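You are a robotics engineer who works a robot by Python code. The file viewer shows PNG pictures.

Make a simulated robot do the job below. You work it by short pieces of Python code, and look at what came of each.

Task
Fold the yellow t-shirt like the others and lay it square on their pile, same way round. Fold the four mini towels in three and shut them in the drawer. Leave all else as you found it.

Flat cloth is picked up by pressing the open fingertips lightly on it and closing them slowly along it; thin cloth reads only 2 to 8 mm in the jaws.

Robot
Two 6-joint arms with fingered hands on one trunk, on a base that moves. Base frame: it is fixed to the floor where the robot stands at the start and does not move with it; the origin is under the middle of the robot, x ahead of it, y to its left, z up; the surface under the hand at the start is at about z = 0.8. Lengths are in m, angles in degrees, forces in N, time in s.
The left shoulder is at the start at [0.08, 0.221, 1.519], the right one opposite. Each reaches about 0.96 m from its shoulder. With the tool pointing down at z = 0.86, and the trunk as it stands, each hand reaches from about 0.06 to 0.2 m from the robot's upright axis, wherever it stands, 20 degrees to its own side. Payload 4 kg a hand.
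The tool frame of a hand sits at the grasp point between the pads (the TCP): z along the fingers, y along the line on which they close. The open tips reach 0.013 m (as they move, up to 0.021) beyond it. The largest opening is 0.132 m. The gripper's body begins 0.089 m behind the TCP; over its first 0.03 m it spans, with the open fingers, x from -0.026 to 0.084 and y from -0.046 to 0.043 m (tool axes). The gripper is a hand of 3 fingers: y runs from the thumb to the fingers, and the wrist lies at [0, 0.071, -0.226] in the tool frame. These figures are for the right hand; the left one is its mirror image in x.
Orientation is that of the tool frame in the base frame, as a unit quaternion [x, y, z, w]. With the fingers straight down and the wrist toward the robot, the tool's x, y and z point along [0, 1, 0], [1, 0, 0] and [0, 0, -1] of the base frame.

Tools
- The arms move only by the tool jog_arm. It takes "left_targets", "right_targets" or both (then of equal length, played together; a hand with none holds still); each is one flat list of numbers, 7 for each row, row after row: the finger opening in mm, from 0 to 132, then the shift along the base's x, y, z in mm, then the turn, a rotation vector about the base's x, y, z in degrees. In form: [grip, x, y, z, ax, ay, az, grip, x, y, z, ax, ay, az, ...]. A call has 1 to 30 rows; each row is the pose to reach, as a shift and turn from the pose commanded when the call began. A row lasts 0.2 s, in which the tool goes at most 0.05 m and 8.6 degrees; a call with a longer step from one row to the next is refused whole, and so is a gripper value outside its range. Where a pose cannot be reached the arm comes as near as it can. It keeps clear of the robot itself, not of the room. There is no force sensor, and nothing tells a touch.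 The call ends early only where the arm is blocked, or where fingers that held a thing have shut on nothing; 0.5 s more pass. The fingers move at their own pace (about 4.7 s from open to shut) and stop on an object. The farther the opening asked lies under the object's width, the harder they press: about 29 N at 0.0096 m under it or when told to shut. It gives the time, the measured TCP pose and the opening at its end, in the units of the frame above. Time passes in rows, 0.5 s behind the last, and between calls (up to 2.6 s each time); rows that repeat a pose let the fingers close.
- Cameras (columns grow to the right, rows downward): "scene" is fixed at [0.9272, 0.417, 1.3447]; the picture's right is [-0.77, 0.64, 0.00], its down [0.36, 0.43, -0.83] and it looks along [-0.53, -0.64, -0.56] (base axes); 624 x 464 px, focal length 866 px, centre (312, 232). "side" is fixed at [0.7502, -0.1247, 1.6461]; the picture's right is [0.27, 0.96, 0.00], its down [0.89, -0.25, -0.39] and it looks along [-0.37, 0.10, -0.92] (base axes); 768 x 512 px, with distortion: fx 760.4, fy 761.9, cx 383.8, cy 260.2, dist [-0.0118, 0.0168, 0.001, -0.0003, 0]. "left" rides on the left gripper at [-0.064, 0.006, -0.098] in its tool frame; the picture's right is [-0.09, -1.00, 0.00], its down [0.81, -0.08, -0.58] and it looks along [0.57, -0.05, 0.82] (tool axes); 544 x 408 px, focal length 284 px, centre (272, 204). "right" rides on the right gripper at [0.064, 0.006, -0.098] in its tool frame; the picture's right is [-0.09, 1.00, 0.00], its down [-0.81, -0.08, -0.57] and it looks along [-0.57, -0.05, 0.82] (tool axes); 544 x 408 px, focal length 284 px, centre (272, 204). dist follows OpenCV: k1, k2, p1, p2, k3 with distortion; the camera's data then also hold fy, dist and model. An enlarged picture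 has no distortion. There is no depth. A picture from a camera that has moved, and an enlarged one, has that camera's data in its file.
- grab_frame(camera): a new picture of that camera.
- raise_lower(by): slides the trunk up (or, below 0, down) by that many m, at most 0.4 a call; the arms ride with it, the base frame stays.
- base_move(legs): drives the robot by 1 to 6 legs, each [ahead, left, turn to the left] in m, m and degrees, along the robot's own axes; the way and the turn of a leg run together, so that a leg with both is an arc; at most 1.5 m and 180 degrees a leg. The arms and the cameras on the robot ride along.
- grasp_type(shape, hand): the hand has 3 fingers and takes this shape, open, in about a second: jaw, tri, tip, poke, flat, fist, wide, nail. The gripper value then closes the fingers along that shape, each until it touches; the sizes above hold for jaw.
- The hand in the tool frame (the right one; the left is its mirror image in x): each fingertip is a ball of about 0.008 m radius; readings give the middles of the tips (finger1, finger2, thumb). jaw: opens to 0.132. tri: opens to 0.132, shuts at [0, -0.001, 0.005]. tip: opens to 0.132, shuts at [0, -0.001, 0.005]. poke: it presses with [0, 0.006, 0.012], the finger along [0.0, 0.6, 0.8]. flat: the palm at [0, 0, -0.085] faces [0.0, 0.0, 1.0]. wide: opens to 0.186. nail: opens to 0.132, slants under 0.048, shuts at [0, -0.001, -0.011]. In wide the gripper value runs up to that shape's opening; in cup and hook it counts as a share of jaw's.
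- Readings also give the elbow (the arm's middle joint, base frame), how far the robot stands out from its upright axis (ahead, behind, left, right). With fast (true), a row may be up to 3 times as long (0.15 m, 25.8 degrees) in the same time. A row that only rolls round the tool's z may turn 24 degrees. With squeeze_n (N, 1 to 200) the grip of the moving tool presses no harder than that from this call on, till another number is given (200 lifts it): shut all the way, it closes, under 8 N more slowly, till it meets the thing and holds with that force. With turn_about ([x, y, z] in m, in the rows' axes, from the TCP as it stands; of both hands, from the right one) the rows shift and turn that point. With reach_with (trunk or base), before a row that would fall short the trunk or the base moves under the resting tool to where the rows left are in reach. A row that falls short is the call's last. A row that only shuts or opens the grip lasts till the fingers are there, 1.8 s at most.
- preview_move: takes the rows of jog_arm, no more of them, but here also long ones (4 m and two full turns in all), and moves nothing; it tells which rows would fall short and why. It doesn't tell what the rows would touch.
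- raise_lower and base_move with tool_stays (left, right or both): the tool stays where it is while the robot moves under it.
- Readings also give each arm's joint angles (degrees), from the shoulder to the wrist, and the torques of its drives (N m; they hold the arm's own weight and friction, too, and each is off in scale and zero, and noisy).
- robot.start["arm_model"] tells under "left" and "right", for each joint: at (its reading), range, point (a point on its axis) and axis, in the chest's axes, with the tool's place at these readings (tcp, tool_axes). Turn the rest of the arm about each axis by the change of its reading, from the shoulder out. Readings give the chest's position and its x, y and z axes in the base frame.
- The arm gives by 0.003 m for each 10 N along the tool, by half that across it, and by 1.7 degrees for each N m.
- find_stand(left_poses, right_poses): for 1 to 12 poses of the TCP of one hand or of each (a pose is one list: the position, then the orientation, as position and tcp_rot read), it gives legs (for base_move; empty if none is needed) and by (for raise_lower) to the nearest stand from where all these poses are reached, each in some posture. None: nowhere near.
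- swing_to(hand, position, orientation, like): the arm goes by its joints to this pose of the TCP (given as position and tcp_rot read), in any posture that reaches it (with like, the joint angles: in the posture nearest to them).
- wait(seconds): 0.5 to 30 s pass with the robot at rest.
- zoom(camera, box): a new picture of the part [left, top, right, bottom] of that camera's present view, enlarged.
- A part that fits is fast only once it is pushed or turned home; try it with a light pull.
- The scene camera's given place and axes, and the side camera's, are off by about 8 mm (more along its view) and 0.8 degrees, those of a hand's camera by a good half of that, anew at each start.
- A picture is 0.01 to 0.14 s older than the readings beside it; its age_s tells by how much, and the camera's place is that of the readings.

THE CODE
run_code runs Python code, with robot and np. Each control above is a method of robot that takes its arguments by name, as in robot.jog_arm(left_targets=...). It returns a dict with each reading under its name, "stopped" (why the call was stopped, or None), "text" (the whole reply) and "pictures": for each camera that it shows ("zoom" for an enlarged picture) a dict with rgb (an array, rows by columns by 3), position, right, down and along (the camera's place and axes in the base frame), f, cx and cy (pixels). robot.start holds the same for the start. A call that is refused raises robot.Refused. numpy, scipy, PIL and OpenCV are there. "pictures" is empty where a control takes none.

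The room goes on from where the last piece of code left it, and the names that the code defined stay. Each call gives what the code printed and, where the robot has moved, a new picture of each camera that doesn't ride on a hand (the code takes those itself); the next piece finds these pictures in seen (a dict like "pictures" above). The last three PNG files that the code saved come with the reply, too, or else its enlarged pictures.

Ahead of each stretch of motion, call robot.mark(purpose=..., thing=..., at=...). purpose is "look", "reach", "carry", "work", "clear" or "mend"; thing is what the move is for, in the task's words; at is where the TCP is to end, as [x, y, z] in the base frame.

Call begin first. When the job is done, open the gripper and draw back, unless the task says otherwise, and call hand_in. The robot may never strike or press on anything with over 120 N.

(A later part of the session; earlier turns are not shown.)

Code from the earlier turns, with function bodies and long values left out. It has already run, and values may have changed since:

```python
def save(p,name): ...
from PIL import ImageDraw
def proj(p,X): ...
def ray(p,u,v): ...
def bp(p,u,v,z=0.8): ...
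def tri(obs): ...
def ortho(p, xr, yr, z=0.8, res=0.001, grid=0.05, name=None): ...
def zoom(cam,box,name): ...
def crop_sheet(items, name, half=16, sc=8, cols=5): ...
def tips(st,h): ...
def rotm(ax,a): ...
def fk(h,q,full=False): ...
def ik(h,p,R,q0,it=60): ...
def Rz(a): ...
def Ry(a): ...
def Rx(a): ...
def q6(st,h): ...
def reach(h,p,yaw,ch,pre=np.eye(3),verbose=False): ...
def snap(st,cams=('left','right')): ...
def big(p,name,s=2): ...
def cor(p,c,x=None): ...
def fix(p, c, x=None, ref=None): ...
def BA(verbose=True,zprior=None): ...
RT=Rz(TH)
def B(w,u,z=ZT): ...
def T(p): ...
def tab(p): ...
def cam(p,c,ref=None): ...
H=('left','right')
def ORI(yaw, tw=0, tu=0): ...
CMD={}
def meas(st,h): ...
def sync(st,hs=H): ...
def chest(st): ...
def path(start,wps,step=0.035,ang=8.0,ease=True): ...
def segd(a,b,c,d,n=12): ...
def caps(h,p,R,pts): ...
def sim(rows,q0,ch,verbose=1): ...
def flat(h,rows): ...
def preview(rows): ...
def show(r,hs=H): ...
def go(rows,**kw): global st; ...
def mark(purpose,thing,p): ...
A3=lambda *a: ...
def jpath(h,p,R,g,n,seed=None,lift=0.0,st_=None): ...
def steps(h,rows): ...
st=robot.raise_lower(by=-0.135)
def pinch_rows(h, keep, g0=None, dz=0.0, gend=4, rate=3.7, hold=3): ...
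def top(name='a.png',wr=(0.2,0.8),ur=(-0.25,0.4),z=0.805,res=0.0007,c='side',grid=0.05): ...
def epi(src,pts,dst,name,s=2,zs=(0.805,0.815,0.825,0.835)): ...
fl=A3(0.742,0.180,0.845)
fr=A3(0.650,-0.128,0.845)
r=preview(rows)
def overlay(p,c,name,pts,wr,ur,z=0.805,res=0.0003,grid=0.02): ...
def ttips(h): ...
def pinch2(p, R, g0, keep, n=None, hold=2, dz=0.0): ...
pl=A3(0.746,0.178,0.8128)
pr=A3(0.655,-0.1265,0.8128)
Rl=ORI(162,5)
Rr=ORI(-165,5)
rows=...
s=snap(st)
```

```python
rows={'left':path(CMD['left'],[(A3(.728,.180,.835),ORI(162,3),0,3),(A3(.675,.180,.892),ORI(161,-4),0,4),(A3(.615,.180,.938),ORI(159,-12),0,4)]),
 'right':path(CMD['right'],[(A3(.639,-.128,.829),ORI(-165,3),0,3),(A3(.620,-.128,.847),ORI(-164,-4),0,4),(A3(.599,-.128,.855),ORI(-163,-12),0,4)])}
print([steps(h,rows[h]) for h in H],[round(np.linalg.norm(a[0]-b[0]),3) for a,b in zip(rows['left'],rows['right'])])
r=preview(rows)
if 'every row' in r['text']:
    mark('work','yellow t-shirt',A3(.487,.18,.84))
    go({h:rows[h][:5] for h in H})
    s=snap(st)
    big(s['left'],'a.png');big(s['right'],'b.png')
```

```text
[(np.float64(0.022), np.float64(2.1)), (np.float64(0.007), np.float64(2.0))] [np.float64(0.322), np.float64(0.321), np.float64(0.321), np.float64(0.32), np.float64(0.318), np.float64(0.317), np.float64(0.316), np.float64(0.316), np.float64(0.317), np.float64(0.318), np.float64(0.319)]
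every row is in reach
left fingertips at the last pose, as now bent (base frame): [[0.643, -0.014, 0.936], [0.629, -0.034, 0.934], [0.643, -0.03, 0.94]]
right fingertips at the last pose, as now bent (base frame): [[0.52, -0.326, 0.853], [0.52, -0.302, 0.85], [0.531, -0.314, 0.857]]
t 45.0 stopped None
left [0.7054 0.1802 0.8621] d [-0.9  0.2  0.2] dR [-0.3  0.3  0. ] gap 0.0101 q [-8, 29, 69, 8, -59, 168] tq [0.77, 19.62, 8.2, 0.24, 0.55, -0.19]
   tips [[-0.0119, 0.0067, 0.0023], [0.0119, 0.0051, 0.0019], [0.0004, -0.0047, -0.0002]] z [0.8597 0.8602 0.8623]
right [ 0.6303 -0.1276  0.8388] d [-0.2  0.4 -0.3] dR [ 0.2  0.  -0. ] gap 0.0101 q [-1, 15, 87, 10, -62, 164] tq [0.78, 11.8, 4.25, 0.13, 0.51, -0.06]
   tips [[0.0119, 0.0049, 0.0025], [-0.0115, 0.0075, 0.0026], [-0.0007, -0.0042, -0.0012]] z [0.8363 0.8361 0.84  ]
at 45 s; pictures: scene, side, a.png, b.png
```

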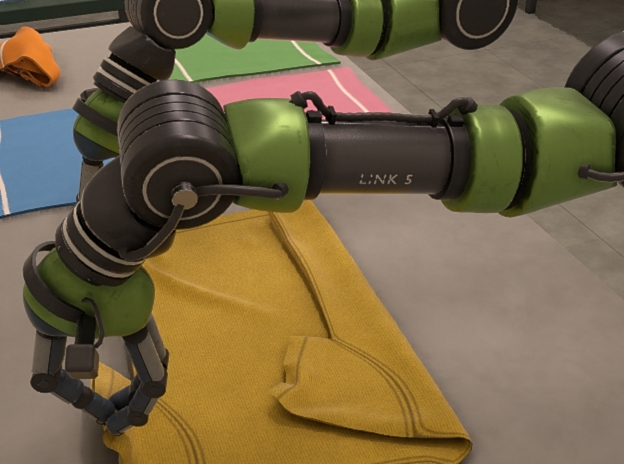

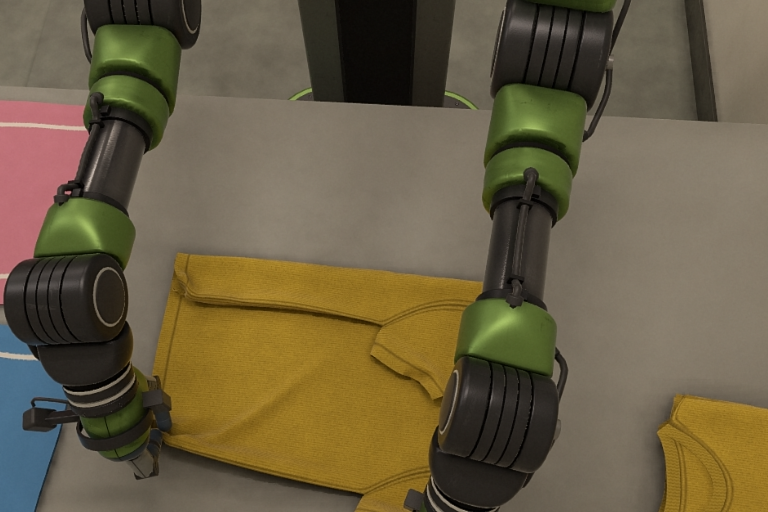

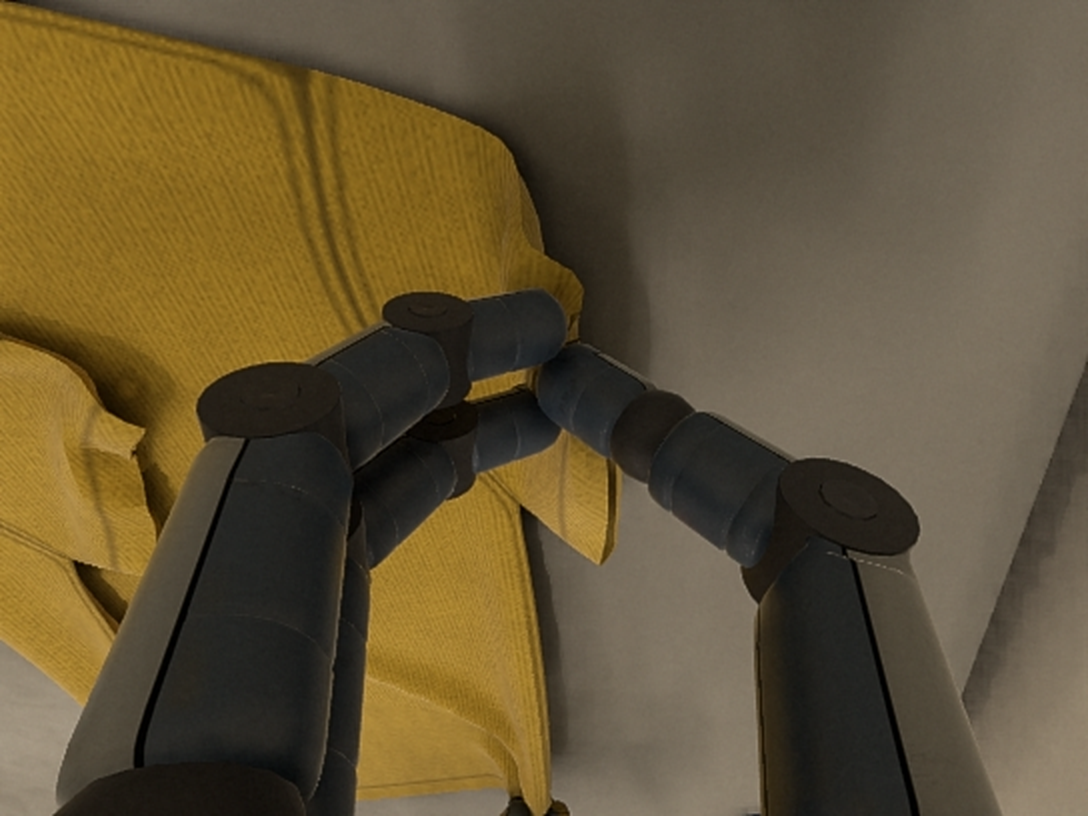

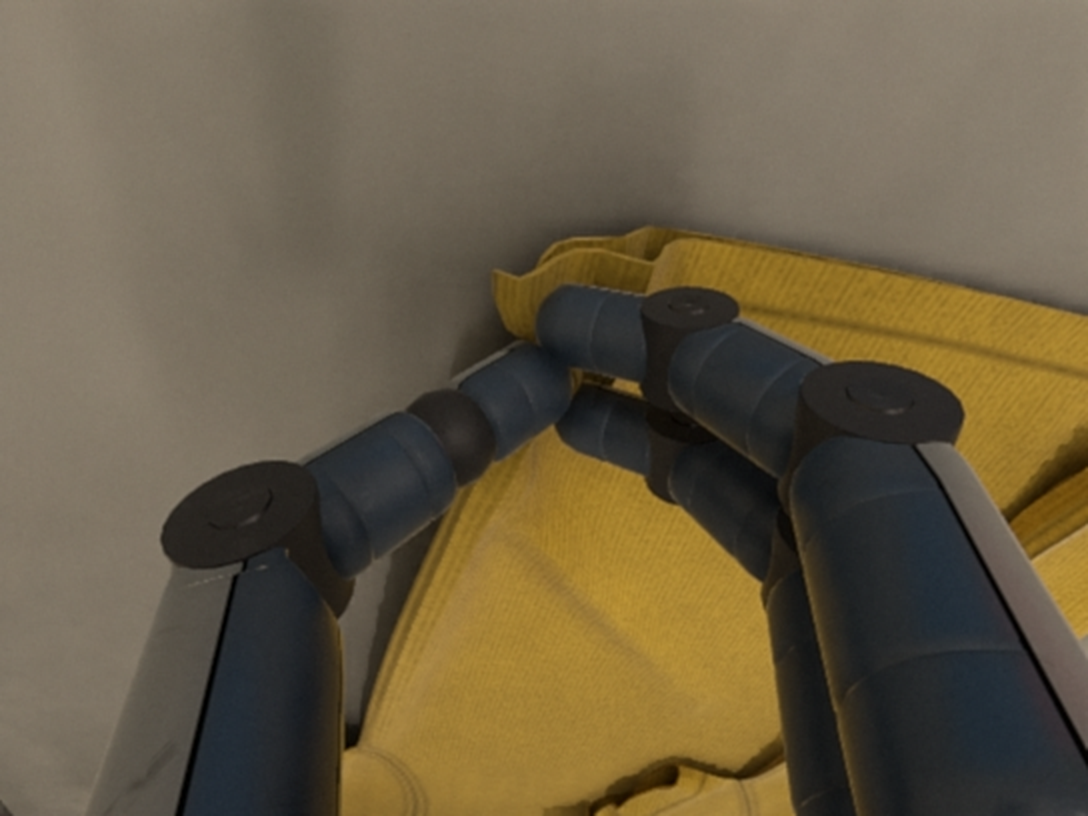

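```python
rows={'left':path(CMD['left'],[(A3(.672,.181,.912),ORI(161,-4),0,3),(A3(.618,.182,.942),ORI(159,-12),0,3),(A3(.555,.181,.897),ORI(155,-25),0,4),(A3(.498,.181,.846),ORI(151,-35),0,4)]),
 'right':path(CMD['right'],[(A3(.622,-.129,.853),ORI(-164,-4),0,3),(A3(.602,-.129,.861),ORI(-163,-12),0,3),(A3(.582,-.129,.850),ORI(-163,-25),0,4),(A3(.565,-.129,.835),ORI(-163,-35),0,4)])}
print([steps(h,rows[h]) for h in H],[round(np.linalg.norm(a[0]-b[0]),3) for a,b in zip(rows['left'],rows['right'])])
q=sim(rows,{h:q6(st,h) for h in H},chest(st),4)
r=preview(rows)
if 'every row' in r['text']:
    go(rows)
    s=snap(st)
    big(s['left'],'a.png');big(s['right'],'b.png');top('c.png',z=0.807)
```

```text
[(np.float64(0.022), np.float64(3.4)), (np.float64(0.008), np.float64(3.3))] [np.float64(0.318), np.float64(0.319), np.float64(0.32), np.float64(0.32), np.float64(0.321), np.float64(0.322), np.float64(0.32), np.float64(0.318), np.float64(0.316), np.float64(0.315), np.float64(0.315), np.float64(0.315), np.float64(0.316), np.float64(0.317)]
 0 l [-9, 28, 74, 7, -61, 168] e0 dq5 elb[0.28, 0.25, 1.07] wr[0.62, 0.2, 1.1] | r [-1, 15, 88, 10, -62, 164] e0 dq1 elb[0.21, -0.16, 1.03] wr[0.55, -0.15, 1.07] | gap 0.212 wrist/wrist
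 4 l [-10, 16, 100, 6, -67, 168] e0 dq7 elb[0.21, 0.26, 1.03] wr[0.53, 0.21, 1.15] | r [-1, 7, 98, 11, -58, 162] e0 dq3 elb[0.17, -0.16, 1.02] wr[0.51, -0.15, 1.07] | gap 0.216 wrist/wrist
 8 l [-12, -2, 113, 6, -51, 163] e0 dq6 elb[0.1, 0.28, 1.01] wr[0.43, 0.21, 1.1] | r [-1, -3, 104, 15, -42, 157] e0 dq5 elb[0.1, -0.16, 1.01] wr[0.44, -0.15, 1.04] | gap 0.212 palm/wrist
12 l [-15, -17, 114, 8, -27, 156] e0 dq6 elb[0.01, 0.3, 1.01] wr[0.34, 0.21, 1.02] | r [-1, -11, 104, 23, -24, 146] e0 dq4 elb[0.05, -0.16, 1.01] wr[0.39, -0.15, 0.99] | gap 0.210 palm/wrist
13 l [-16, -20, 112, 9, -20, 153] e0 dq6 elb[-0.01, 0.31, 1.02] wr[0.32, 0.22, 1.0] | r [-1, -12, 104, 28, -20, 141] e0 dq5 elb[0.04, -0.16, 1.01] wr[0.38, -0.15, 0.98] | gap 0.210 palm/wrist
every row is in reach
left fingertips at the last pose, as now bent (base frame): [[0.535, 0.024, 0.845], [0.52, 0.006, 0.839], [0.532, 0.008, 0.849]]
right fingertips at the last pose, as now bent (base frame): [[0.489, -0.316, 0.833], [0.49, -0.293, 0.827], [0.497, -0.303, 0.839]]
t 49.1 stopped None
left [0.4975 0.1816 0.8462] d [-0.5  0.6  0.2] dR [-0.1  0.3  0. ] gap 0.0094 q [-16, -20, 113, 10, -21, 153] tq [0.86, 3.86, 8.65, 0.11, 1.15, -0.28]
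   tips [[-0.0119, 0.0067, 0.0023], [0.0117, 0.0036, 0.002], [0.0004, -0.0047, -0.0002]] z [0.8442 0.8396 0.8486]
right [ 0.5651 -0.1286  0.8353] d [0.1 0.4 0.3] dR [ 0.2 -0.   0.2] gap 0.0101 q [-1, -13, 104, 29, -20, 140] tq [0.55, 3.41, 4.66, 0.11, 1.03, -0.07]
   tips [[0.0119, 0.0049, 0.0025], [-0.0115, 0.0075, 0.0026], [-0.0007, -0.0042, -0.0012]] z [0.8325 0.8272 0.8385]
at 49 s; pictures: scene, side, a.png, b.png, c.png
```

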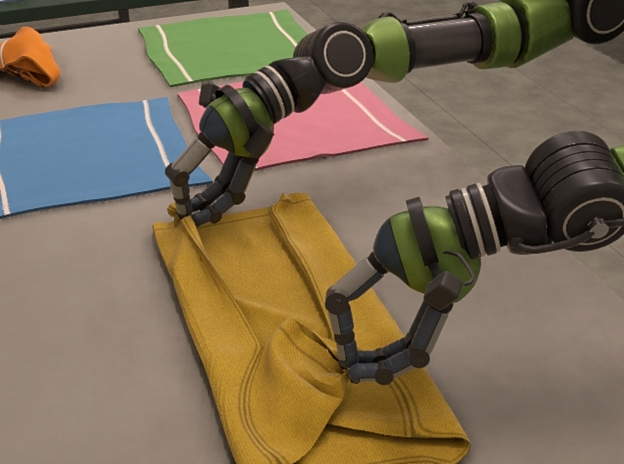

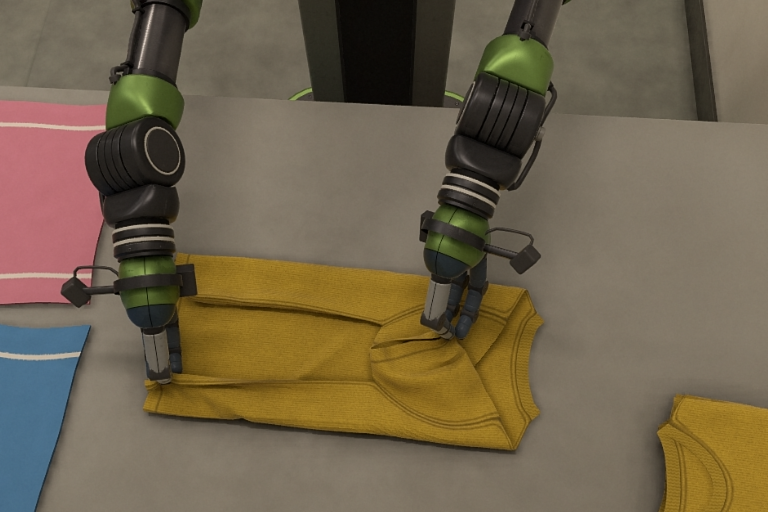

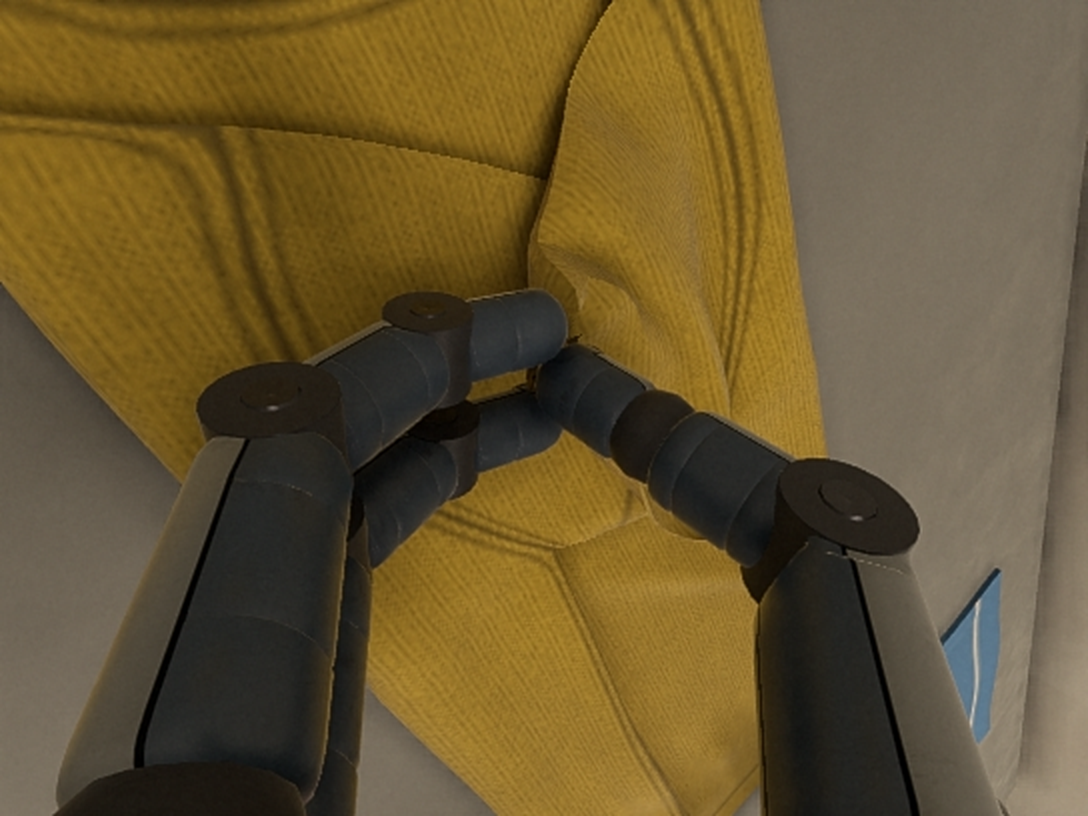

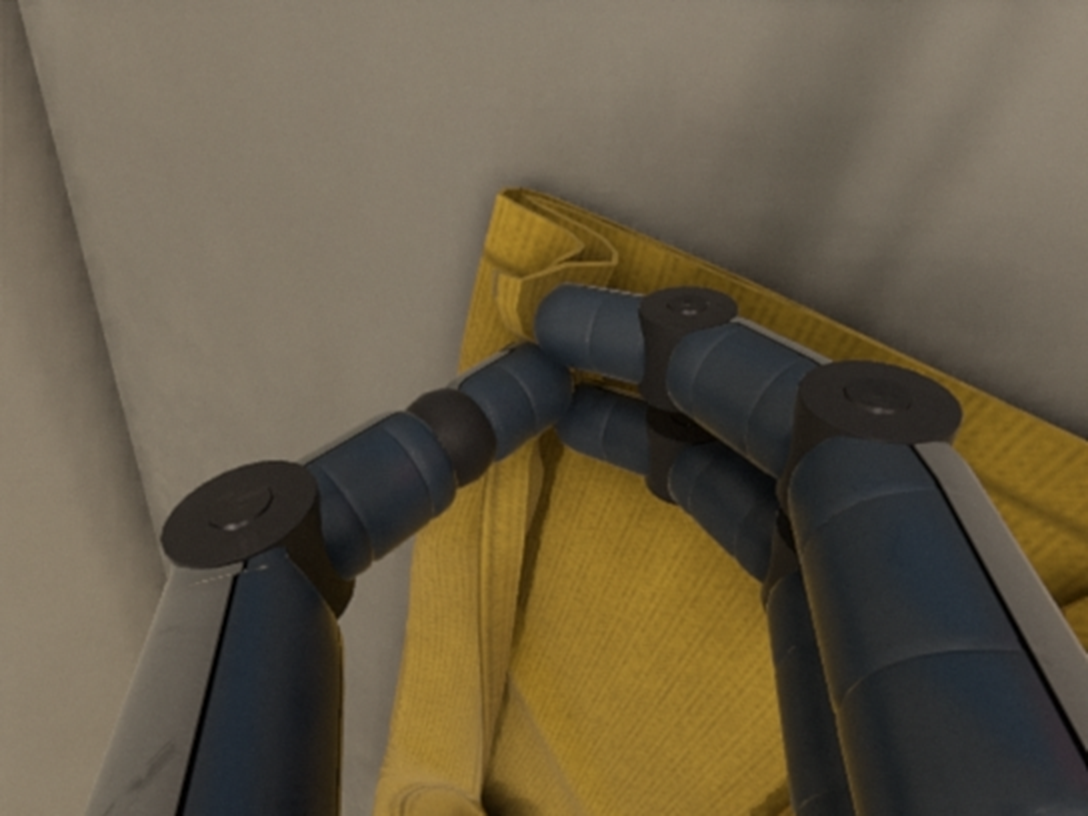

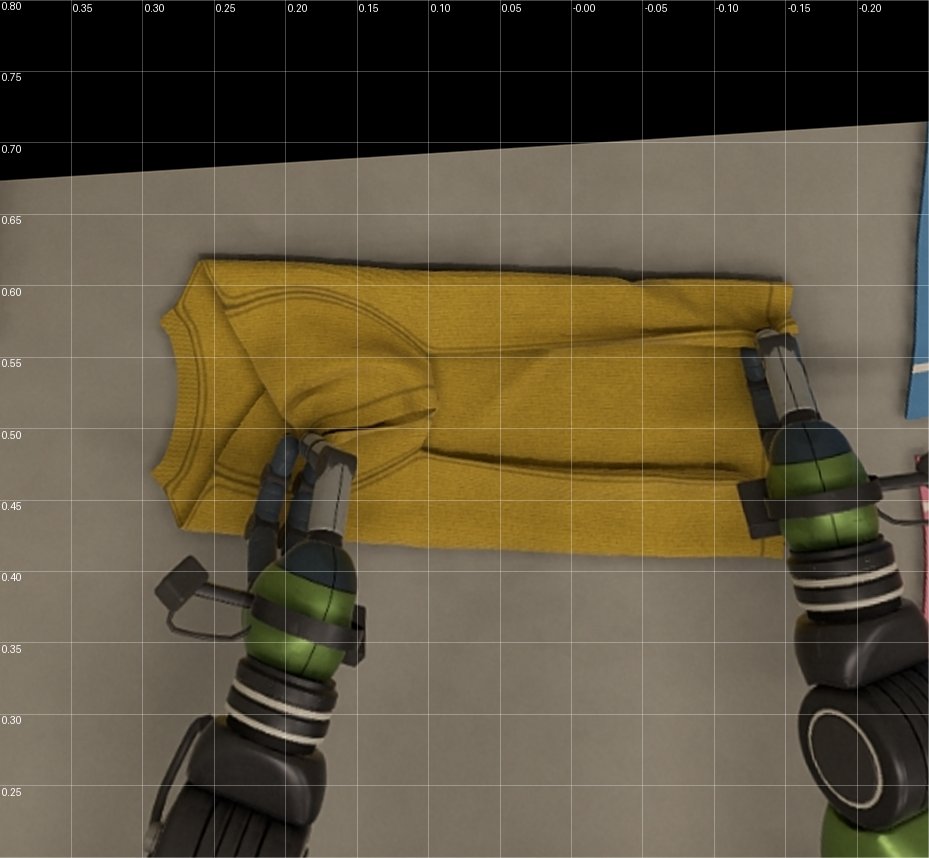

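```python
rows={'left':path(CMD['left'],[(A3(.476,.180,.842),ORI(150,-38),0,3),(A3(.472,.180,.845),ORI(150,-38),22,5),(A3(.448,.178,.878),ORI(148,-32),24,3)]),
 'right':path(CMD['right'],[(A3(.545,-.129,.832),ORI(-163,-38),0,3),(A3(.542,-.129,.835),ORI(-163,-38),22,5),(A3(.518,-.131,.868),ORI(-160,-32),24,3)])}
q=sim(rows,{h:q6(st,h) for h in H},chest(st),2)
r=preview(rows)
if 'every row' in r['text']:
    go({h:rows[h][:3] for h in H})
    mark('clear','yellow t-shirt',rows['left'][-1][0])
    go({h:rows[h][3:] for h in H})
    s=snap(st)
    big(s['left'],'a.png');big(s['right'],'b.png');top('c.png',z=0.807)
```

```text
0 l [-17, -22, 113, 9, -18, 154] e0 dq3 elb[-0.02, 0.31, 1.02] wr[0.31, 0.22, 0.99] | r [-2, -14, 104, 31, -18, 138] e0 dq2 elb[0.03, -0.16, 1.01] wr[0.37, -0.15, 0.98] | gap 0.210 palm/wrist
 2 l [-18, -24, 113, 7, -14, 154] e0 dq2 elb[-0.04, 0.32, 1.03] wr[0.29, 0.22, 0.98] | r [-2, -16, 104, 37, -15, 131] e0 dq4 elb[0.01, -0.16, 1.01] wr[0.35, -0.15, 0.97] | gap 0.209 palm/wrist
 4 l [-18, -24, 113, 7, -14, 154] e0 dq0 elb[-0.04, 0.32, 1.03] wr[0.29, 0.22, 0.98] | r [-2, -16, 105, 37, -15, 131] e0 dq0 elb[0.01, -0.16, 1.01] wr[0.35, -0.15, 0.97] | gap 0.209 palm/wrist
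 6 l [-18, -24, 113, 6, -14, 155] e0 dq0 elb[-0.04, 0.32, 1.03] wr[0.29, 0.22, 0.98] | r [-2, -16, 105, 37, -15, 131] e0 dq0 elb[0.01, -0.16, 1.01] wr[0.35, -0.15, 0.97] | gap 0.209 palm/wrist
 8 l [-18, -25, 116, 7, -19, 154] e0 dq4 elb[-0.04, 0.32, 1.03] wr[0.29, 0.22, 1.0] | r [-1, -16, 108, 32, -19, 136] e0 dq5 elb[0.01, -0.16, 1.01] wr[0.35, -0.15, 0.98] | gap 0.210 palm/wrist
10 l [-19, -26, 123, 6, -29, 157] e0 dq5 elb[-0.05, 0.32, 1.03] wr[0.28, 0.22, 1.04] | r [0, -18, 116, 25, -30, 143] e0 dq5 elb[-0.0, -0.16, 1.02] wr[0.34, -0.16, 1.02] | gap 0.211 palm/wrist
every row is in reach
left fingertips at the last pose, as now bent (base frame): [[0.488, 0.037, 0.877], [0.472, 0.019, 0.871], [0.483, 0.021, 0.881]]
right fingertips at the last pose, as now bent (base frame): [[0.445, -0.303, 0.866], [0.444, -0.28, 0.86], [0.452, -0.29, 0.872]]
t 50.1 stopped None
left [0.4757 0.1801 0.8426] d [-0.3  0.1  0.6] dR [-0.3 -0.  -0.1] gap 0.0094 q [-18, -25, 114, 8, -14, 153] tq [1.37, 2.09, 9.06, 0.07, 1.17, -0.22]
   tips [[-0.0119, 0.0067, 0.0023], [0.0117, 0.0036, 0.002], [0.0004, -0.0047, -0.0002]] z [0.8408 0.8355 0.8452]
right [ 0.545  -0.1288  0.8319] d [-0.   0.2 -0.1] dR [0.1 0.1 0.2] gap 0.0097 q [-2, -16, 105, 38, -15, 130] tq [0.54, 1.6, 4.41, 0.2, 1.03, -0.13]
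   tips [[0.0119, 0.0049, 0.0025], [-0.0115, 0.0075, 0.0026], [-0.0007, -0.0042, -0.0012]] z [0.8292 0.8234 0.8352]
t 52.8 stopped None
left [0.4476 0.178  0.8782] d [-0.4  0.   0.2] dR [-0.1  0.  -0.1] gap 0.0227 q [-19, -27, 124, 6, -28, 156] tq [0.87, 1.84, 8.79, 0.09, 0.98, -0.27]
   tips [[-0.0113, 0.0201, 0.0053], [0.0124, 0.0198, 0.0056], [-0.0006, -0.0201, 0.0044]] z [0.8678 0.8611 0.8837]
right [ 0.5177 -0.1306  0.8678] d [-0.3  0.4 -0.2] dR [-0.  -0.  -0.1] gap 0.0234 q [-1, -19, 116, 24, -29, 143] tq [0.72, 1.89, 4.62, 0.19, 1.03, -0.04]
   tips [[0.0119, 0.0199, 0.0049], [-0.0119, 0.0198, 0.0047], [0.0005, -0.0217, 0.004]] z [0.8559 0.8518 0.8753]
at 53 s; pictures: scene, side, a.png, b.png, c.png
```

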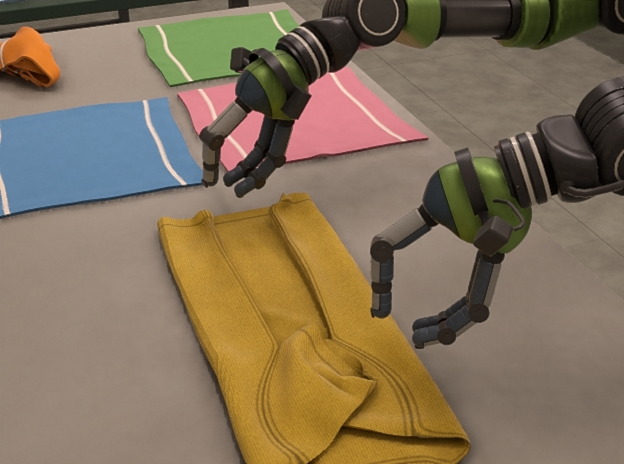

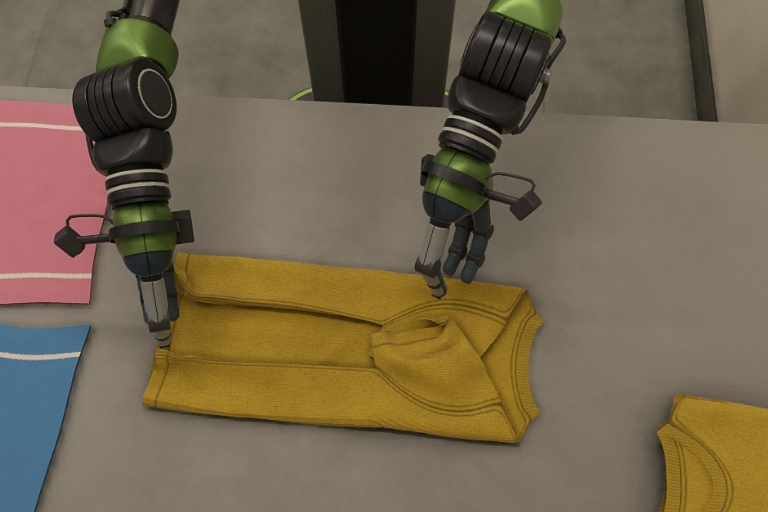

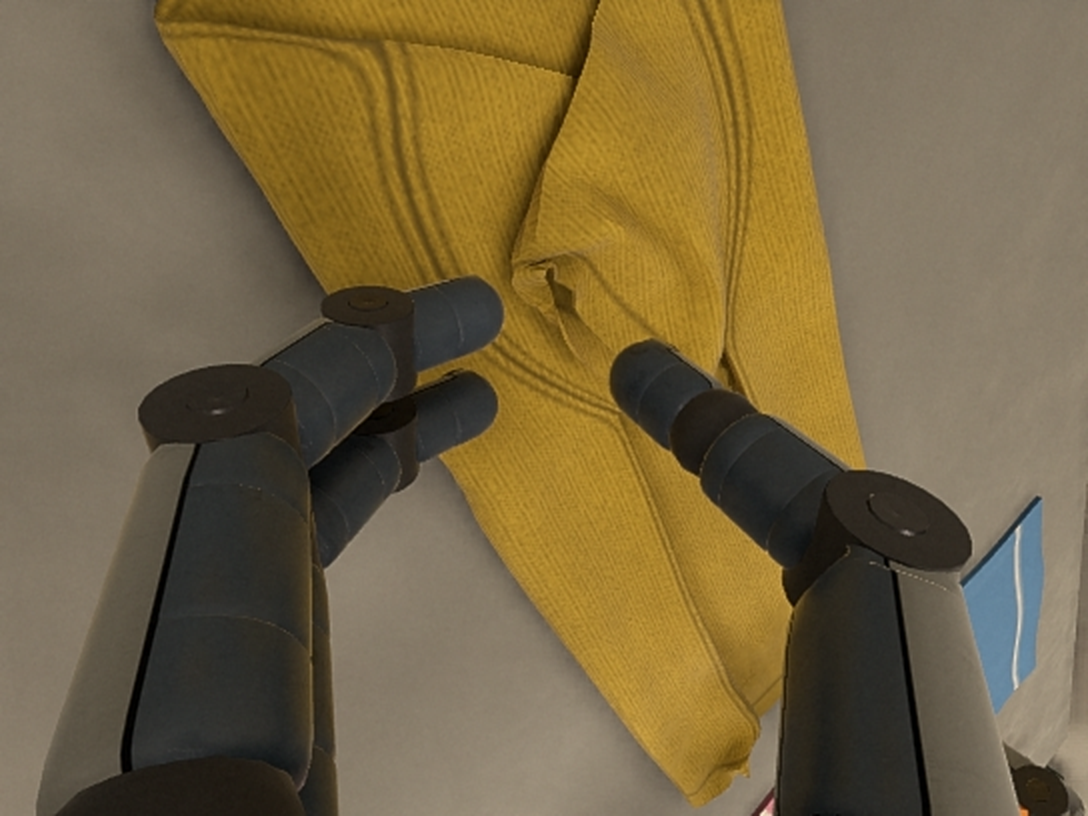

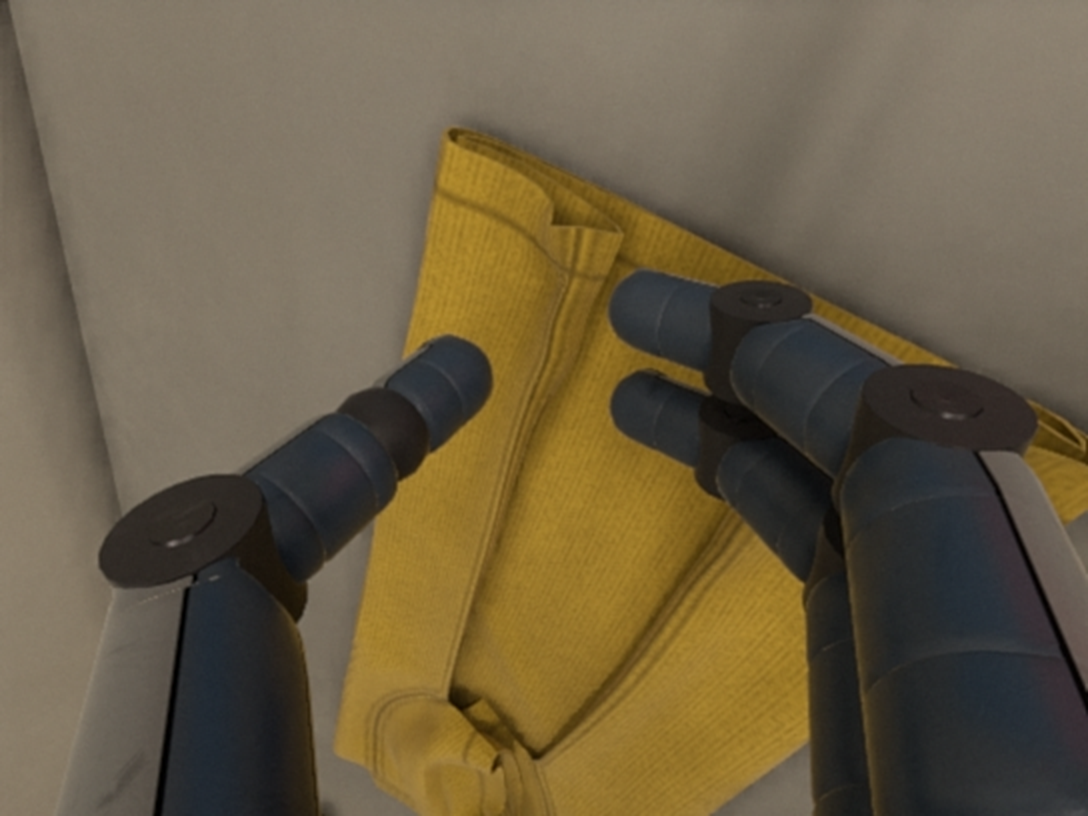

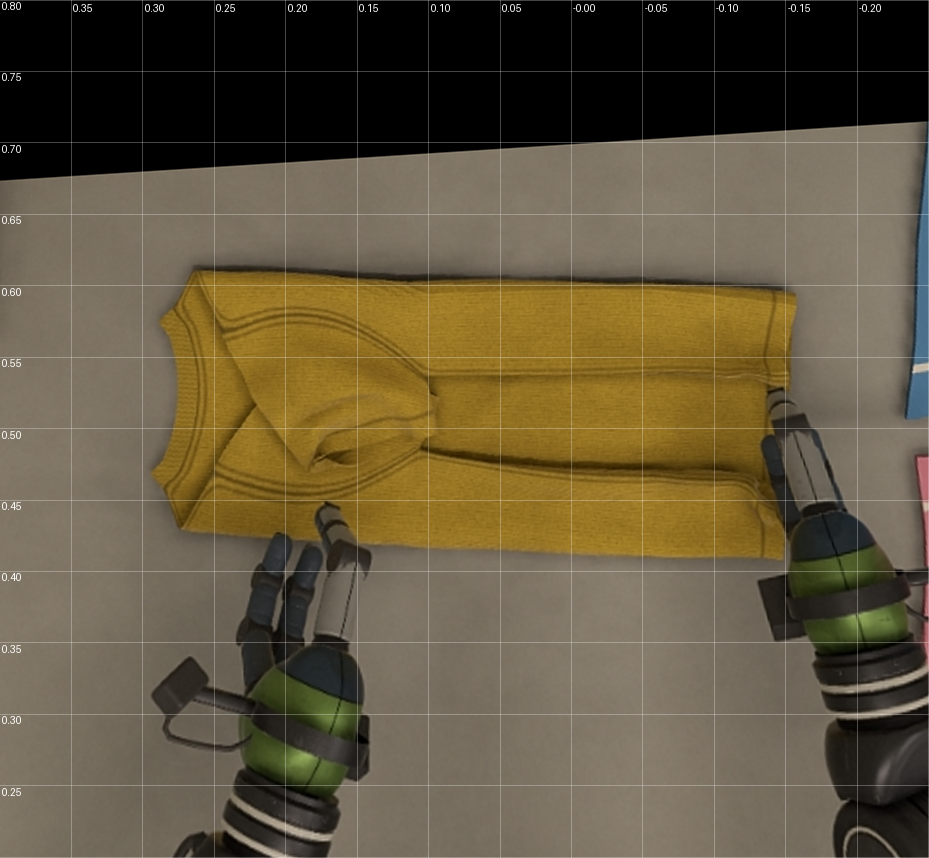

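```python
def caps(h,p,R,pts):
    m=1 if h=='right' else -1
    f=lambda v:p+R@np.array([m*v[0],v[1],v[2]])
    return {'upper':(pts[1],pts[2],0.06),'fore':(pts[2],pts[4],0.052),'wrist':(pts[4],pts[4]+1e-6,0.068),'flange':(pts[4],f([0,0.02,-0.17]),0.042),'palm':(f([0,-0.018,-0.12]),f([0,0.018,-0.12]),0.03),
            'box':(f([-0.032,0.0,-0.125]),f([-0.032,0.02,-0.15]),0.018),'cam':(f([0.066,0.006,-0.105]),f([0.06,0.02,-0.14]),0.02),'fing':(f([0,0,-0.08]),f([0,0,-0.01]),0.024)}
def chest_at(w,u,head,z): return A3(w,u,z)+Rz(head)@A3(0.004,0,0),Rz(head)
print(chest(st)[0],T(list(st['robot x, y, heading'][:2])+[0]))
seed={'left':[-20,30,60,40,-80,90],'right':[-5,10,90,40,-90,90]}
for (bw,bu,hd,cz) in [(0,0.06,0,1.384),(0.0,0.11,0,1.384),(0.05,0.13,0,1.384),(0.05,0.13,-10,1.384),(0.07,0.16,-10,1.384)]:
    print('base',bw,bu,hd,cz)
    r2={'left':[(A3(.575,-.145,.815),ORI(87.5),0)]*2+[(A3(.585,.06,1.01),ORI(87.5),0)]*2+[(A3(.593,.26,.83),ORI(87.5),0)]*2+[(A3(.593,.29,1.06),ORI(87.5,0,-10),0)]*2,
        'right':[(A3(.43,-.14,.815),ORI(-92.5),0)]*2+[(A3(.44,.065,1.01),ORI(-92.5),0)]*2+[(A3(.448,.266,.83),ORI(-92.5),0)]*2+[(A3(.448,.296,1.06),ORI(-92.5,0,-10),0)]*2}
    sim(r2,seed,chest_at(bw,bu,hd,cz),2)
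```

```text
[9.68682500e-04 6.13872271e-02 1.38410000e+00] [-0.00310392  0.06031771  0.        ]
base 0 0.06 0 1.384
 0 l [-36, 43, 38, 38, -62, 110] e0 dq22 elb[0.31, 0.12, 1.14] wr[0.58, -0.07, 1.04] | r [8, -5, 106, 41, -103, 93] e0 dq16 elb[0.09, -0.16, 1.01] wr[0.43, -0.21, 1.04] | gap 0.013 box/cam
 2 l [-17, 31, 92, 41, -107, 122] e0 dq55 elb[0.29, 0.22, 1.08] wr[0.59, 0.13, 1.24] | r [-23, 12, 121, 38, -109, 137] e0 dq43 elb[0.19, -0.11, 1.03] wr[0.44, -0.01, 1.24] | gap 0.013 box/cam
 4 l [5, 22, 75, 40, -101, 89] e0 dq33 elb[0.25, 0.3, 1.05] wr[0.6, 0.33, 1.06] | r [-44, 20, 77, 28, -69, 133] e0 dq44 elb[0.2, -0.04, 1.05] wr[0.44, 0.2, 1.06] | gap -0.006 fore/flange
 6 l [5, 34, 98, 40, -115, 110] e77 dq23 elb[0.32, 0.3, 1.1] wr[0.6, 0.32, 1.3] | r [-43, 30, 100, 33, -90, 148] e0 dq23 elb[0.24, -0.01, 1.08] wr[0.44, 0.19, 1.27] | gap -0.061 fore/palm
 7 l [5, 34, 98, 40, -115, 110] e77 dq0 elb[0.32, 0.3, 1.1] wr[0.6, 0.32, 1.3] | r [-43, 30, 100, 33, -90, 148] e0 dq0 elb[0.24, -0.01, 1.08] wr[0.44, 0.19, 1.27] | gap -0.061 fore/palm
base 0.0 0.11 0 1.384
 0 l [-39, 53, 18, 40, -52, 107] e9 dq42 elb[0.33, 0.13, 1.19] wr[0.57, -0.07, 1.04] | r [16, -3, 104, 41, -108, 87] e0 dq21 elb[0.1, -0.12, 1.01] wr[0.43, -0.21, 1.04] | gap 0.013 box/cam
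 2 l [-22, 33, 88, 39, -103, 124] e0 dq70 elb[0.3, 0.25, 1.09] wr[0.59, 0.13, 1.24] | r [-16, 10, 125, 41, -113, 133] e0 dq46 elb[0.18, -0.08, 1.02] wr[0.44, -0.01, 1.24] | gap 0.013 box/cam
 4 l [0, 21, 76, 40, -97, 93] e0 dq31 elb[0.25, 0.33, 1.05] wr[0.6, 0.33, 1.06] | r [-40, 15, 85, 30, -73, 131] e0 dq40 elb[0.18, -0.02, 1.03] wr[0.44, 0.2, 1.06] | gap 0.006 fore/flange
 6 l [-1, 34, 99, 39, -115, 114] e62 dq23 elb[0.32, 0.33, 1.09] wr[0.6, 0.32, 1.3] | r [-39, 26, 108, 35, -94, 147] e0 dq22 elb[0.23, 0.01, 1.06] wr[0.44, 0.19, 1.27] | gap -0.049 fore/palm
 7 l [-1, 34, 99, 39, -115, 114] e62 dq0 elb[0.32, 0.33, 1.09] wr[0.6, 0.32, 1.3] | r [-39, 26, 108, 35, -94, 147] e0 dq0 elb[0.23, 0.01, 1.06] wr[0.44, 0.19, 1.27] | gap -0.049 fore/palm
base 0.05 0.13 0 1.384
 0 l [-44, 45, 34, 36, -56, 116] e0 dq26 elb[0.34, 0.15, 1.15] wr[0.58, -0.07, 1.04] | r [22, -9, 111, 41, -111, 83] e0 dq27 elb[0.11, -0.08, 1.01] wr[0.43, -0.21, 1.04] | gap 0.013 box/cam
 2 l [-26, 28, 97, 37, -103, 129] e0 dq64 elb[0.32, 0.26, 1.07] wr[0.59, 0.13, 1.24] | r [-15, 3, 134, 43, -115, 134] e0 dq51 elb[0.18, -0.08, 1.01] wr[0.44, -0.01, 1.24] | gap 0.013 box/cam
 4 l [-3, 13, 87, 40, -98, 97] e0 dq32 elb[0.25, 0.35, 1.03] wr[0.6, 0.33, 1.06] | r [-42, 7, 96, 29, -74, 134] e0 dq41 elb[0.19, -0.03, 1.02] wr[0.44, 0.2, 1.06] | gap 0.008 fore/flange
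 6 l [-3, 28, 110, 41, -115, 120] e78 dq23 elb[0.34, 0.34, 1.07] wr[0.6, 0.32, 1.3] | r [-41, 19, 118, 34, -97, 151] e0 dq22 elb[0.25, 0.02, 1.04] wr[0.44, 0.19, 1.27] | gap -0.042 fore/palm
 7 l [-3, 28, 110, 41, -115, 120] e78 dq0 elb[0.34, 0.34, 1.07] wr[0.6, 0.32, 1.3] | r [-41, 19, 118, 34, -97, 151] e0 dq0 elb[0.25, 0.02, 1.04] wr[0.44, 0.19, 1.27] | gap -0.042 fore/palm
base 0.05 0.13 -10 1.384
 0 l [-35, 34, 53, 33, -62, 123] e0 dq33 elb[0.34, 0.17, 1.09] wr[0.58, -0.07, 1.04] | r [8, -4, 106, 41, -109, 86] e0 dq19 elb[0.1, -0.1, 1.01] wr[0.43, -0.21, 1.04] | gap 0.013 box/cam
 2 l [-16, 22, 106, 38, -106, 132] e0 dq53 elb[0.33, 0.26, 1.05] wr[0.59, 0.13, 1.24] | r [-25, 8, 127, 42, -114, 133] e0 dq47 elb[0.18, -0.08, 1.02] wr[0.44, -0.01, 1.24] | gap 0.013 box/cam
 4 l [10, 8, 95, 41, -101, 97] e0 dq35 elb[0.25, 0.33, 1.02] wr[0.6, 0.33, 1.06] | r [-50, 13, 88, 30, -74, 131] e0 dq40 elb[0.18, -0.02, 1.03] wr[0.44, 0.2, 1.06] | gap 0.000 fore/flange
 6 l [9, 24, 117, 44, -115, 122] e99 dq25 elb[0.36, 0.33, 1.06] wr[0.6, 0.33, 1.3] | r [-49, 24, 111, 36, -95, 148] e0 dq22 elb[0.23, 0.02, 1.06] wr[0.44, 0.19, 1.27] | gap -0.041 fore/palm
 7 l [9, 24, 117, 44, -115, 122] e99 dq0 elb[0.36, 0.33, 1.06] wr[0.6, 0.33, 1.3] | r [-49, 24, 111, 36, -95, 148] e0 dq0 elb[0.23, 0.02, 1.06] wr[0.44, 0.19, 1.27] | gap -0.041 fore/palm
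base 0.07 0.16 -10 1.384
 0 l [-38, 36, 50, 32, -59, 126] e0 dq36 elb[0.35, 0.18, 1.1] wr[0.58, -0.07, 1.04] | r [14, -5, 107, 40, -113, 81] e0 dq23 elb[0.11, -0.07, 1.01] wr[0.43, -0.21, 1.04] | gap 0.013 box/cam
 2 l [-20, 22, 107, 36, -104, 135] e0 dq57 elb[0.34, 0.28, 1.05] wr[0.59, 0.13, 1.24] | r [-21, 5, 131, 44, -115, 131] e9 dq50 elb[0.18, -0.06, 1.01] wr[0.44, -0.01, 1.24] | gap 0.013 box/cam
 4 l [5, 5, 98, 40, -99, 100] e0 dq34 elb[0.26, 0.36, 1.01] wr[0.6, 0.33, 1.06] | r [-48, 7, 95, 30, -76, 131] e0 dq39 elb[0.18, -0.02, 1.02] wr[0.44, 0.2, 1.06] | gap 0.010 fore/flange
 6 l [5, 22, 121, 43, -115, 126] e95 dq26 elb[0.36, 0.35, 1.05] wr[0.6, 0.33, 1.3] | r [-48, 20, 117, 37, -98, 149] e0 dq22 elb[0.24, 0.03, 1.04] wr[0.44, 0.19, 1.27] | gap -0.031 fore/palm
 7 l [5, 22, 121, 43, -115, 126] e95 dq0 elb[0.36, 0.35, 1.05] wr[0.6, 0.33, 1.3] | r [-48, 20, 117, 37, -98, 149] e0 dq0 elb[0.24, 0.03, 1.04] wr[0.44, 0.19, 1.27] | gap -0.031 fore/palm
at 53 s; pictures: none, as the robot has not moved
```

```python
seed={'left':[-20,10,90,40,-80,100],'right':[-5,30,60,40,-90,90]}
for (bw,bu,hd,cz) in [(0,0.06,0,1.384),(0.04,0.04,0,1.384)]:
    print('base',bw,bu,hd,cz)
    r2={'right':[(A3(.575,-.145,.815),ORI(-92.5),0)]*2+[(A3(.585,.06,1.01),ORI(-92.5),0)]*2+[(A3(.593,.26,.83),ORI(-92.5,0,20),0)]*2+[(A3(.593,.26,.82),ORI(-92.5),0)]*2+[(A3(.593,.29,1.06),ORI(-92.5,0,-20),0)]*2,
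        'left':[(A3(.43,-.14,.815),ORI(87.5),0)]*2+[(A3(.44,.065,1.01),ORI(87.5),0)]*2+[(A3(.448,.266,.83),ORI(87.5,0,20),0)]*2+[(A3(.448,.266,.82),ORI(87.5),0)]*2+[(A3(.448,.296,1.06),ORI(87.5,0,-20),0)]*2}
    qq=sim(r2,seed,chest_at(bw,bu,hd,cz),2)
for (bw,bu,hd,cz) in [(0.07,0.33,0,1.384),(0.07,0.33,10,1.384),(0.07,0.30,20,1.384)]:
    print('base',bw,bu,hd,cz)
    r2={'right':[(A3(.725,.60,1.07),ORI(-94,0,-25),0)]*2+[(A3(.72,.52,.95),ORI(-94,0,-30),0)]*2+[(A3(.712,.42,.86),ORI(-94,0,-35),0)]*2,
        'left':[(A3(.58,.61,1.07),ORI(86,0,-25),0)]*2+[(A3(.575,.53,.95),ORI(86,0,-30),0)]*2+[(A3(.567,.43,.86),ORI(86,0,-35),0)]*2}
    sim(r2,qq,chest_at(bw,bu,hd,cz),2)
```

```text
base 0 0.06 0 1.384
 0 r [6, 18, 78, 40, -97, 91] e0 dq18 elb[0.23, -0.18, 1.04] wr[0.57, -0.22, 1.04] | l [-45, 18, 78, 31, -70, 128] e0 dq28 elb[0.19, 0.17, 1.04] wr[0.43, -0.07, 1.04] | gap 0.003 flange/fore
 2 r [-17, 30, 94, 39, -104, 126] e0 dq34 elb[0.29, -0.1, 1.08] wr[0.58, -0.01, 1.24] | l [-22, 12, 121, 41, -112, 133] e0 dq43 elb[0.19, 0.24, 1.03] wr[0.44, 0.14, 1.24] | gap 0.013 cam/box
 4 r [-40, 54, 22, 16, -62, 127] e20 dq72 elb[0.33, 0.05, 1.19] wr[0.57, 0.26, 1.07] | l [19, 2, 96, 61, -112, 85] e0 dq48 elb[0.13, 0.3, 1.01] wr[0.45, 0.41, 1.02] | gap 0.012 cam/box
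 6 r [-34, 44, 36, 37, -59, 113] e0 dq21 elb[0.32, 0.0, 1.14] wr[0.59, 0.19, 1.05] | l [8, -1, 103, 41, -107, 90] e0 dq19 elb[0.11, 0.29, 1.01] wr[0.45, 0.34, 1.05] | gap 0.013 cam/box
 8 r [-31, 41, 76, 48, -79, 131] e0 dq40 elb[0.31, -0.02, 1.13] wr[0.59, 0.15, 1.25] | l [3, 21, 130, 39, -115, 119] e169 dq29 elb[0.25, 0.29, 1.05] wr[0.45, 0.3, 1.33] | gap 0.013 cam/box
 9 r [-31, 41, 76, 48, -79, 131] e0 dq0 elb[0.31, -0.02, 1.13] wr[0.59, 0.15, 1.25] | l [3, 21, 130, 39, -115, 119] e169 dq0 elb[0.25, 0.29, 1.05] wr[0.45, 0.3, 1.33] | gap 0.013 cam/box
base 0.04 0.04 0 1.384
 0 r [4, 11, 88, 40, -98, 94] e0 dq28 elb[0.23, -0.19, 1.02] wr[0.57, -0.22, 1.04] | l [-47, 11, 87, 29, -71, 131] e0 dq31 elb[0.2, 0.18, 1.02] wr[0.43, -0.07, 1.04] | gap 0.004 flange/fore
 2 r [-20, 25, 101, 38, -105, 130] e0 dq36 elb[0.3, -0.11, 1.06] wr[0.58, -0.01, 1.24] | l [-21, 7, 129, 42, -114, 134] e0 dq43 elb[0.2, 0.23, 1.02] wr[0.44, 0.14, 1.24] | gap 0.013 cam/box
 4 r [-44, 60, 8, 17, -54, 128] e4 dq93 elb[0.37, 0.06, 1.23] wr[0.59, 0.27, 1.07] | l [24, -3, 101, 60, -115, 83] e7 dq51 elb[0.14, 0.27, 1.01] wr[0.45, 0.41, 1.02] | gap 0.012 cam/box
 6 r [-31, 75, 3, 49, -101, -172] e447 dq300 elb[0.44, 0.01, 1.32] wr[0.72, 0.18, 1.22] | l [13, -6, 109, 41, -110, 87] e0 dq19 elb[0.12, 0.26, 1.01] wr[0.45, 0.34, 1.05] | gap 0.013 cam/box
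 8 r [-35, 43, 77, 45, -78, -172] e201 dq62 elb[0.35, -0.02, 1.14] wr[0.61, 0.16, 1.27] | l [8, 18, 138, 47, -115, 123] e198 dq36 elb[0.27, 0.28, 1.04] wr[0.44, 0.31, 1.34] | gap 0.013 cam/box
 9 r [-35, 43, 77, 45, -78, -172] e201 dq0 elb[0.35, -0.02, 1.14] wr[0.61, 0.16, 1.27] | l [8, 18, 138, 47, -115, 123] e198 dq0 elb[0.27, 0.28, 1.04] wr[0.44, 0.31, 1.34] | gap 0.013 cam/box
base 0.07 0.33 0 1.384
 0 r [-28, 75, 15, 63, -60, -172] e318 dq62 elb[0.48, 0.28, 1.32] wr[0.78, 0.44, 1.29] | l [5, 28, 118, 28, -115, 105] e168 dq19 elb[0.36, 0.57, 1.07] wr[0.58, 0.59, 1.34] | gap 0.014 cam/box
 2 r [-19, 57, 30, 72, -64, -172] e353 dq18 elb[0.47, 0.22, 1.21] wr[0.79, 0.33, 1.16] | l [-10, 14, 108, 12, -115, 103] e41 dq16 elb[0.28, 0.53, 1.03] wr[0.58, 0.48, 1.18] | gap 0.014 cam/box
 4 r [-8, 57, 12, 85, -70, -172] e447 dq18 elb[0.48, 0.16, 1.21] wr[0.78, 0.2, 1.05] | l [-25, 14, 92, 6, -106, 113] e0 dq16 elb[0.26, 0.5, 1.03] wr[0.57, 0.36, 1.09] | gap 0.014 cam/box
 5 r [-8, 56, 13, 85, -70, -172] e446 dq0 elb[0.48, 0.16, 1.21] wr[0.78, 0.2, 1.05] | l [-25, 14, 92, 6, -106, 113] e0 dq0 elb[0.26, 0.5, 1.03] wr[0.57, 0.36, 1.09] | gap 0.014 cam/box
base 0.07 0.33 10 1.384
 0 r [-20, 53, 57, 53, -72, -172] e237 dq19 elb[0.47, 0.29, 1.19] wr[0.75, 0.45, 1.28] | l [-7, 31, 110, 24, -115, 103] e139 dq28 elb[0.34, 0.57, 1.08] wr[0.58, 0.59, 1.33] | gap 0.014 cam/box
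 2 r [-11, 47, 49, 66, -70, -172] e311 dq13 elb[0.46, 0.23, 1.16] wr[0.79, 0.36, 1.16] | l [-20, 20, 100, 12, -115, 103] e26 dq13 elb[0.27, 0.53, 1.04] wr[0.58, 0.48, 1.18] | gap 0.014 cam/box
 4 r [2, 51, 23, 81, -73, -172] e420 dq26 elb[0.5, 0.17, 1.18] wr[0.81, 0.22, 1.05] | l [-34, 20, 83, 6, -103, 112] e0 dq17 elb[0.26, 0.5, 1.05] wr[0.57, 0.36, 1.09] | gap 0.014 cam/box
 5 r [2, 51, 23, 81, -73, -172] e421 dq0 elb[0.5, 0.17, 1.18] wr[0.81, 0.22, 1.05] | l [-34, 20, 83, 6, -103, 112] e0 dq0 elb[0.26, 0.5, 1.05] wr[0.57, 0.36, 1.09] | gap 0.014 cam/box
base 0.07 0.3 20 1.384
 0 r [-12, 47, 69, 51, -74, -172] e215 dq22 elb[0.47, 0.28, 1.16] wr[0.75, 0.45, 1.27] | l [-15, 36, 100, 22, -115, 97] e116 dq38 elb[0.32, 0.56, 1.1] wr[0.58, 0.58, 1.32] | gap 0.014 cam/box
 2 r [-3, 37, 66, 63, -71, -172] e281 dq12 elb[0.46, 0.22, 1.11] wr[0.77, 0.36, 1.15] | l [-26, 25, 92, 12, -115, 98] e14 dq12 elb[0.26, 0.51, 1.06] wr[0.58, 0.48, 1.18] | gap 0.014 cam/box
 4 r [9, 44, 35, 77, -74, -172] e392 dq30 elb[0.5, 0.17, 1.14] wr[0.83, 0.24, 1.05] | l [-39, 25, 76, 6, -101, 107] e0 dq16 elb[0.25, 0.47, 1.06] wr[0.57, 0.36, 1.09] | gap 0.014 cam/box
 5 r [11, 54, 15, 82, -71, -172] e438 dq20 elb[0.54, 0.17, 1.19] wr[0.84, 0.22, 1.04] | l [-39, 25, 76, 6, -101, 107] e0 dq0 elb[0.25, 0.47, 1.06] wr[0.57, 0.36, 1.09] | gap 0.014 cam/box
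at 53 s; pictures: none, as the robot has not moved
```

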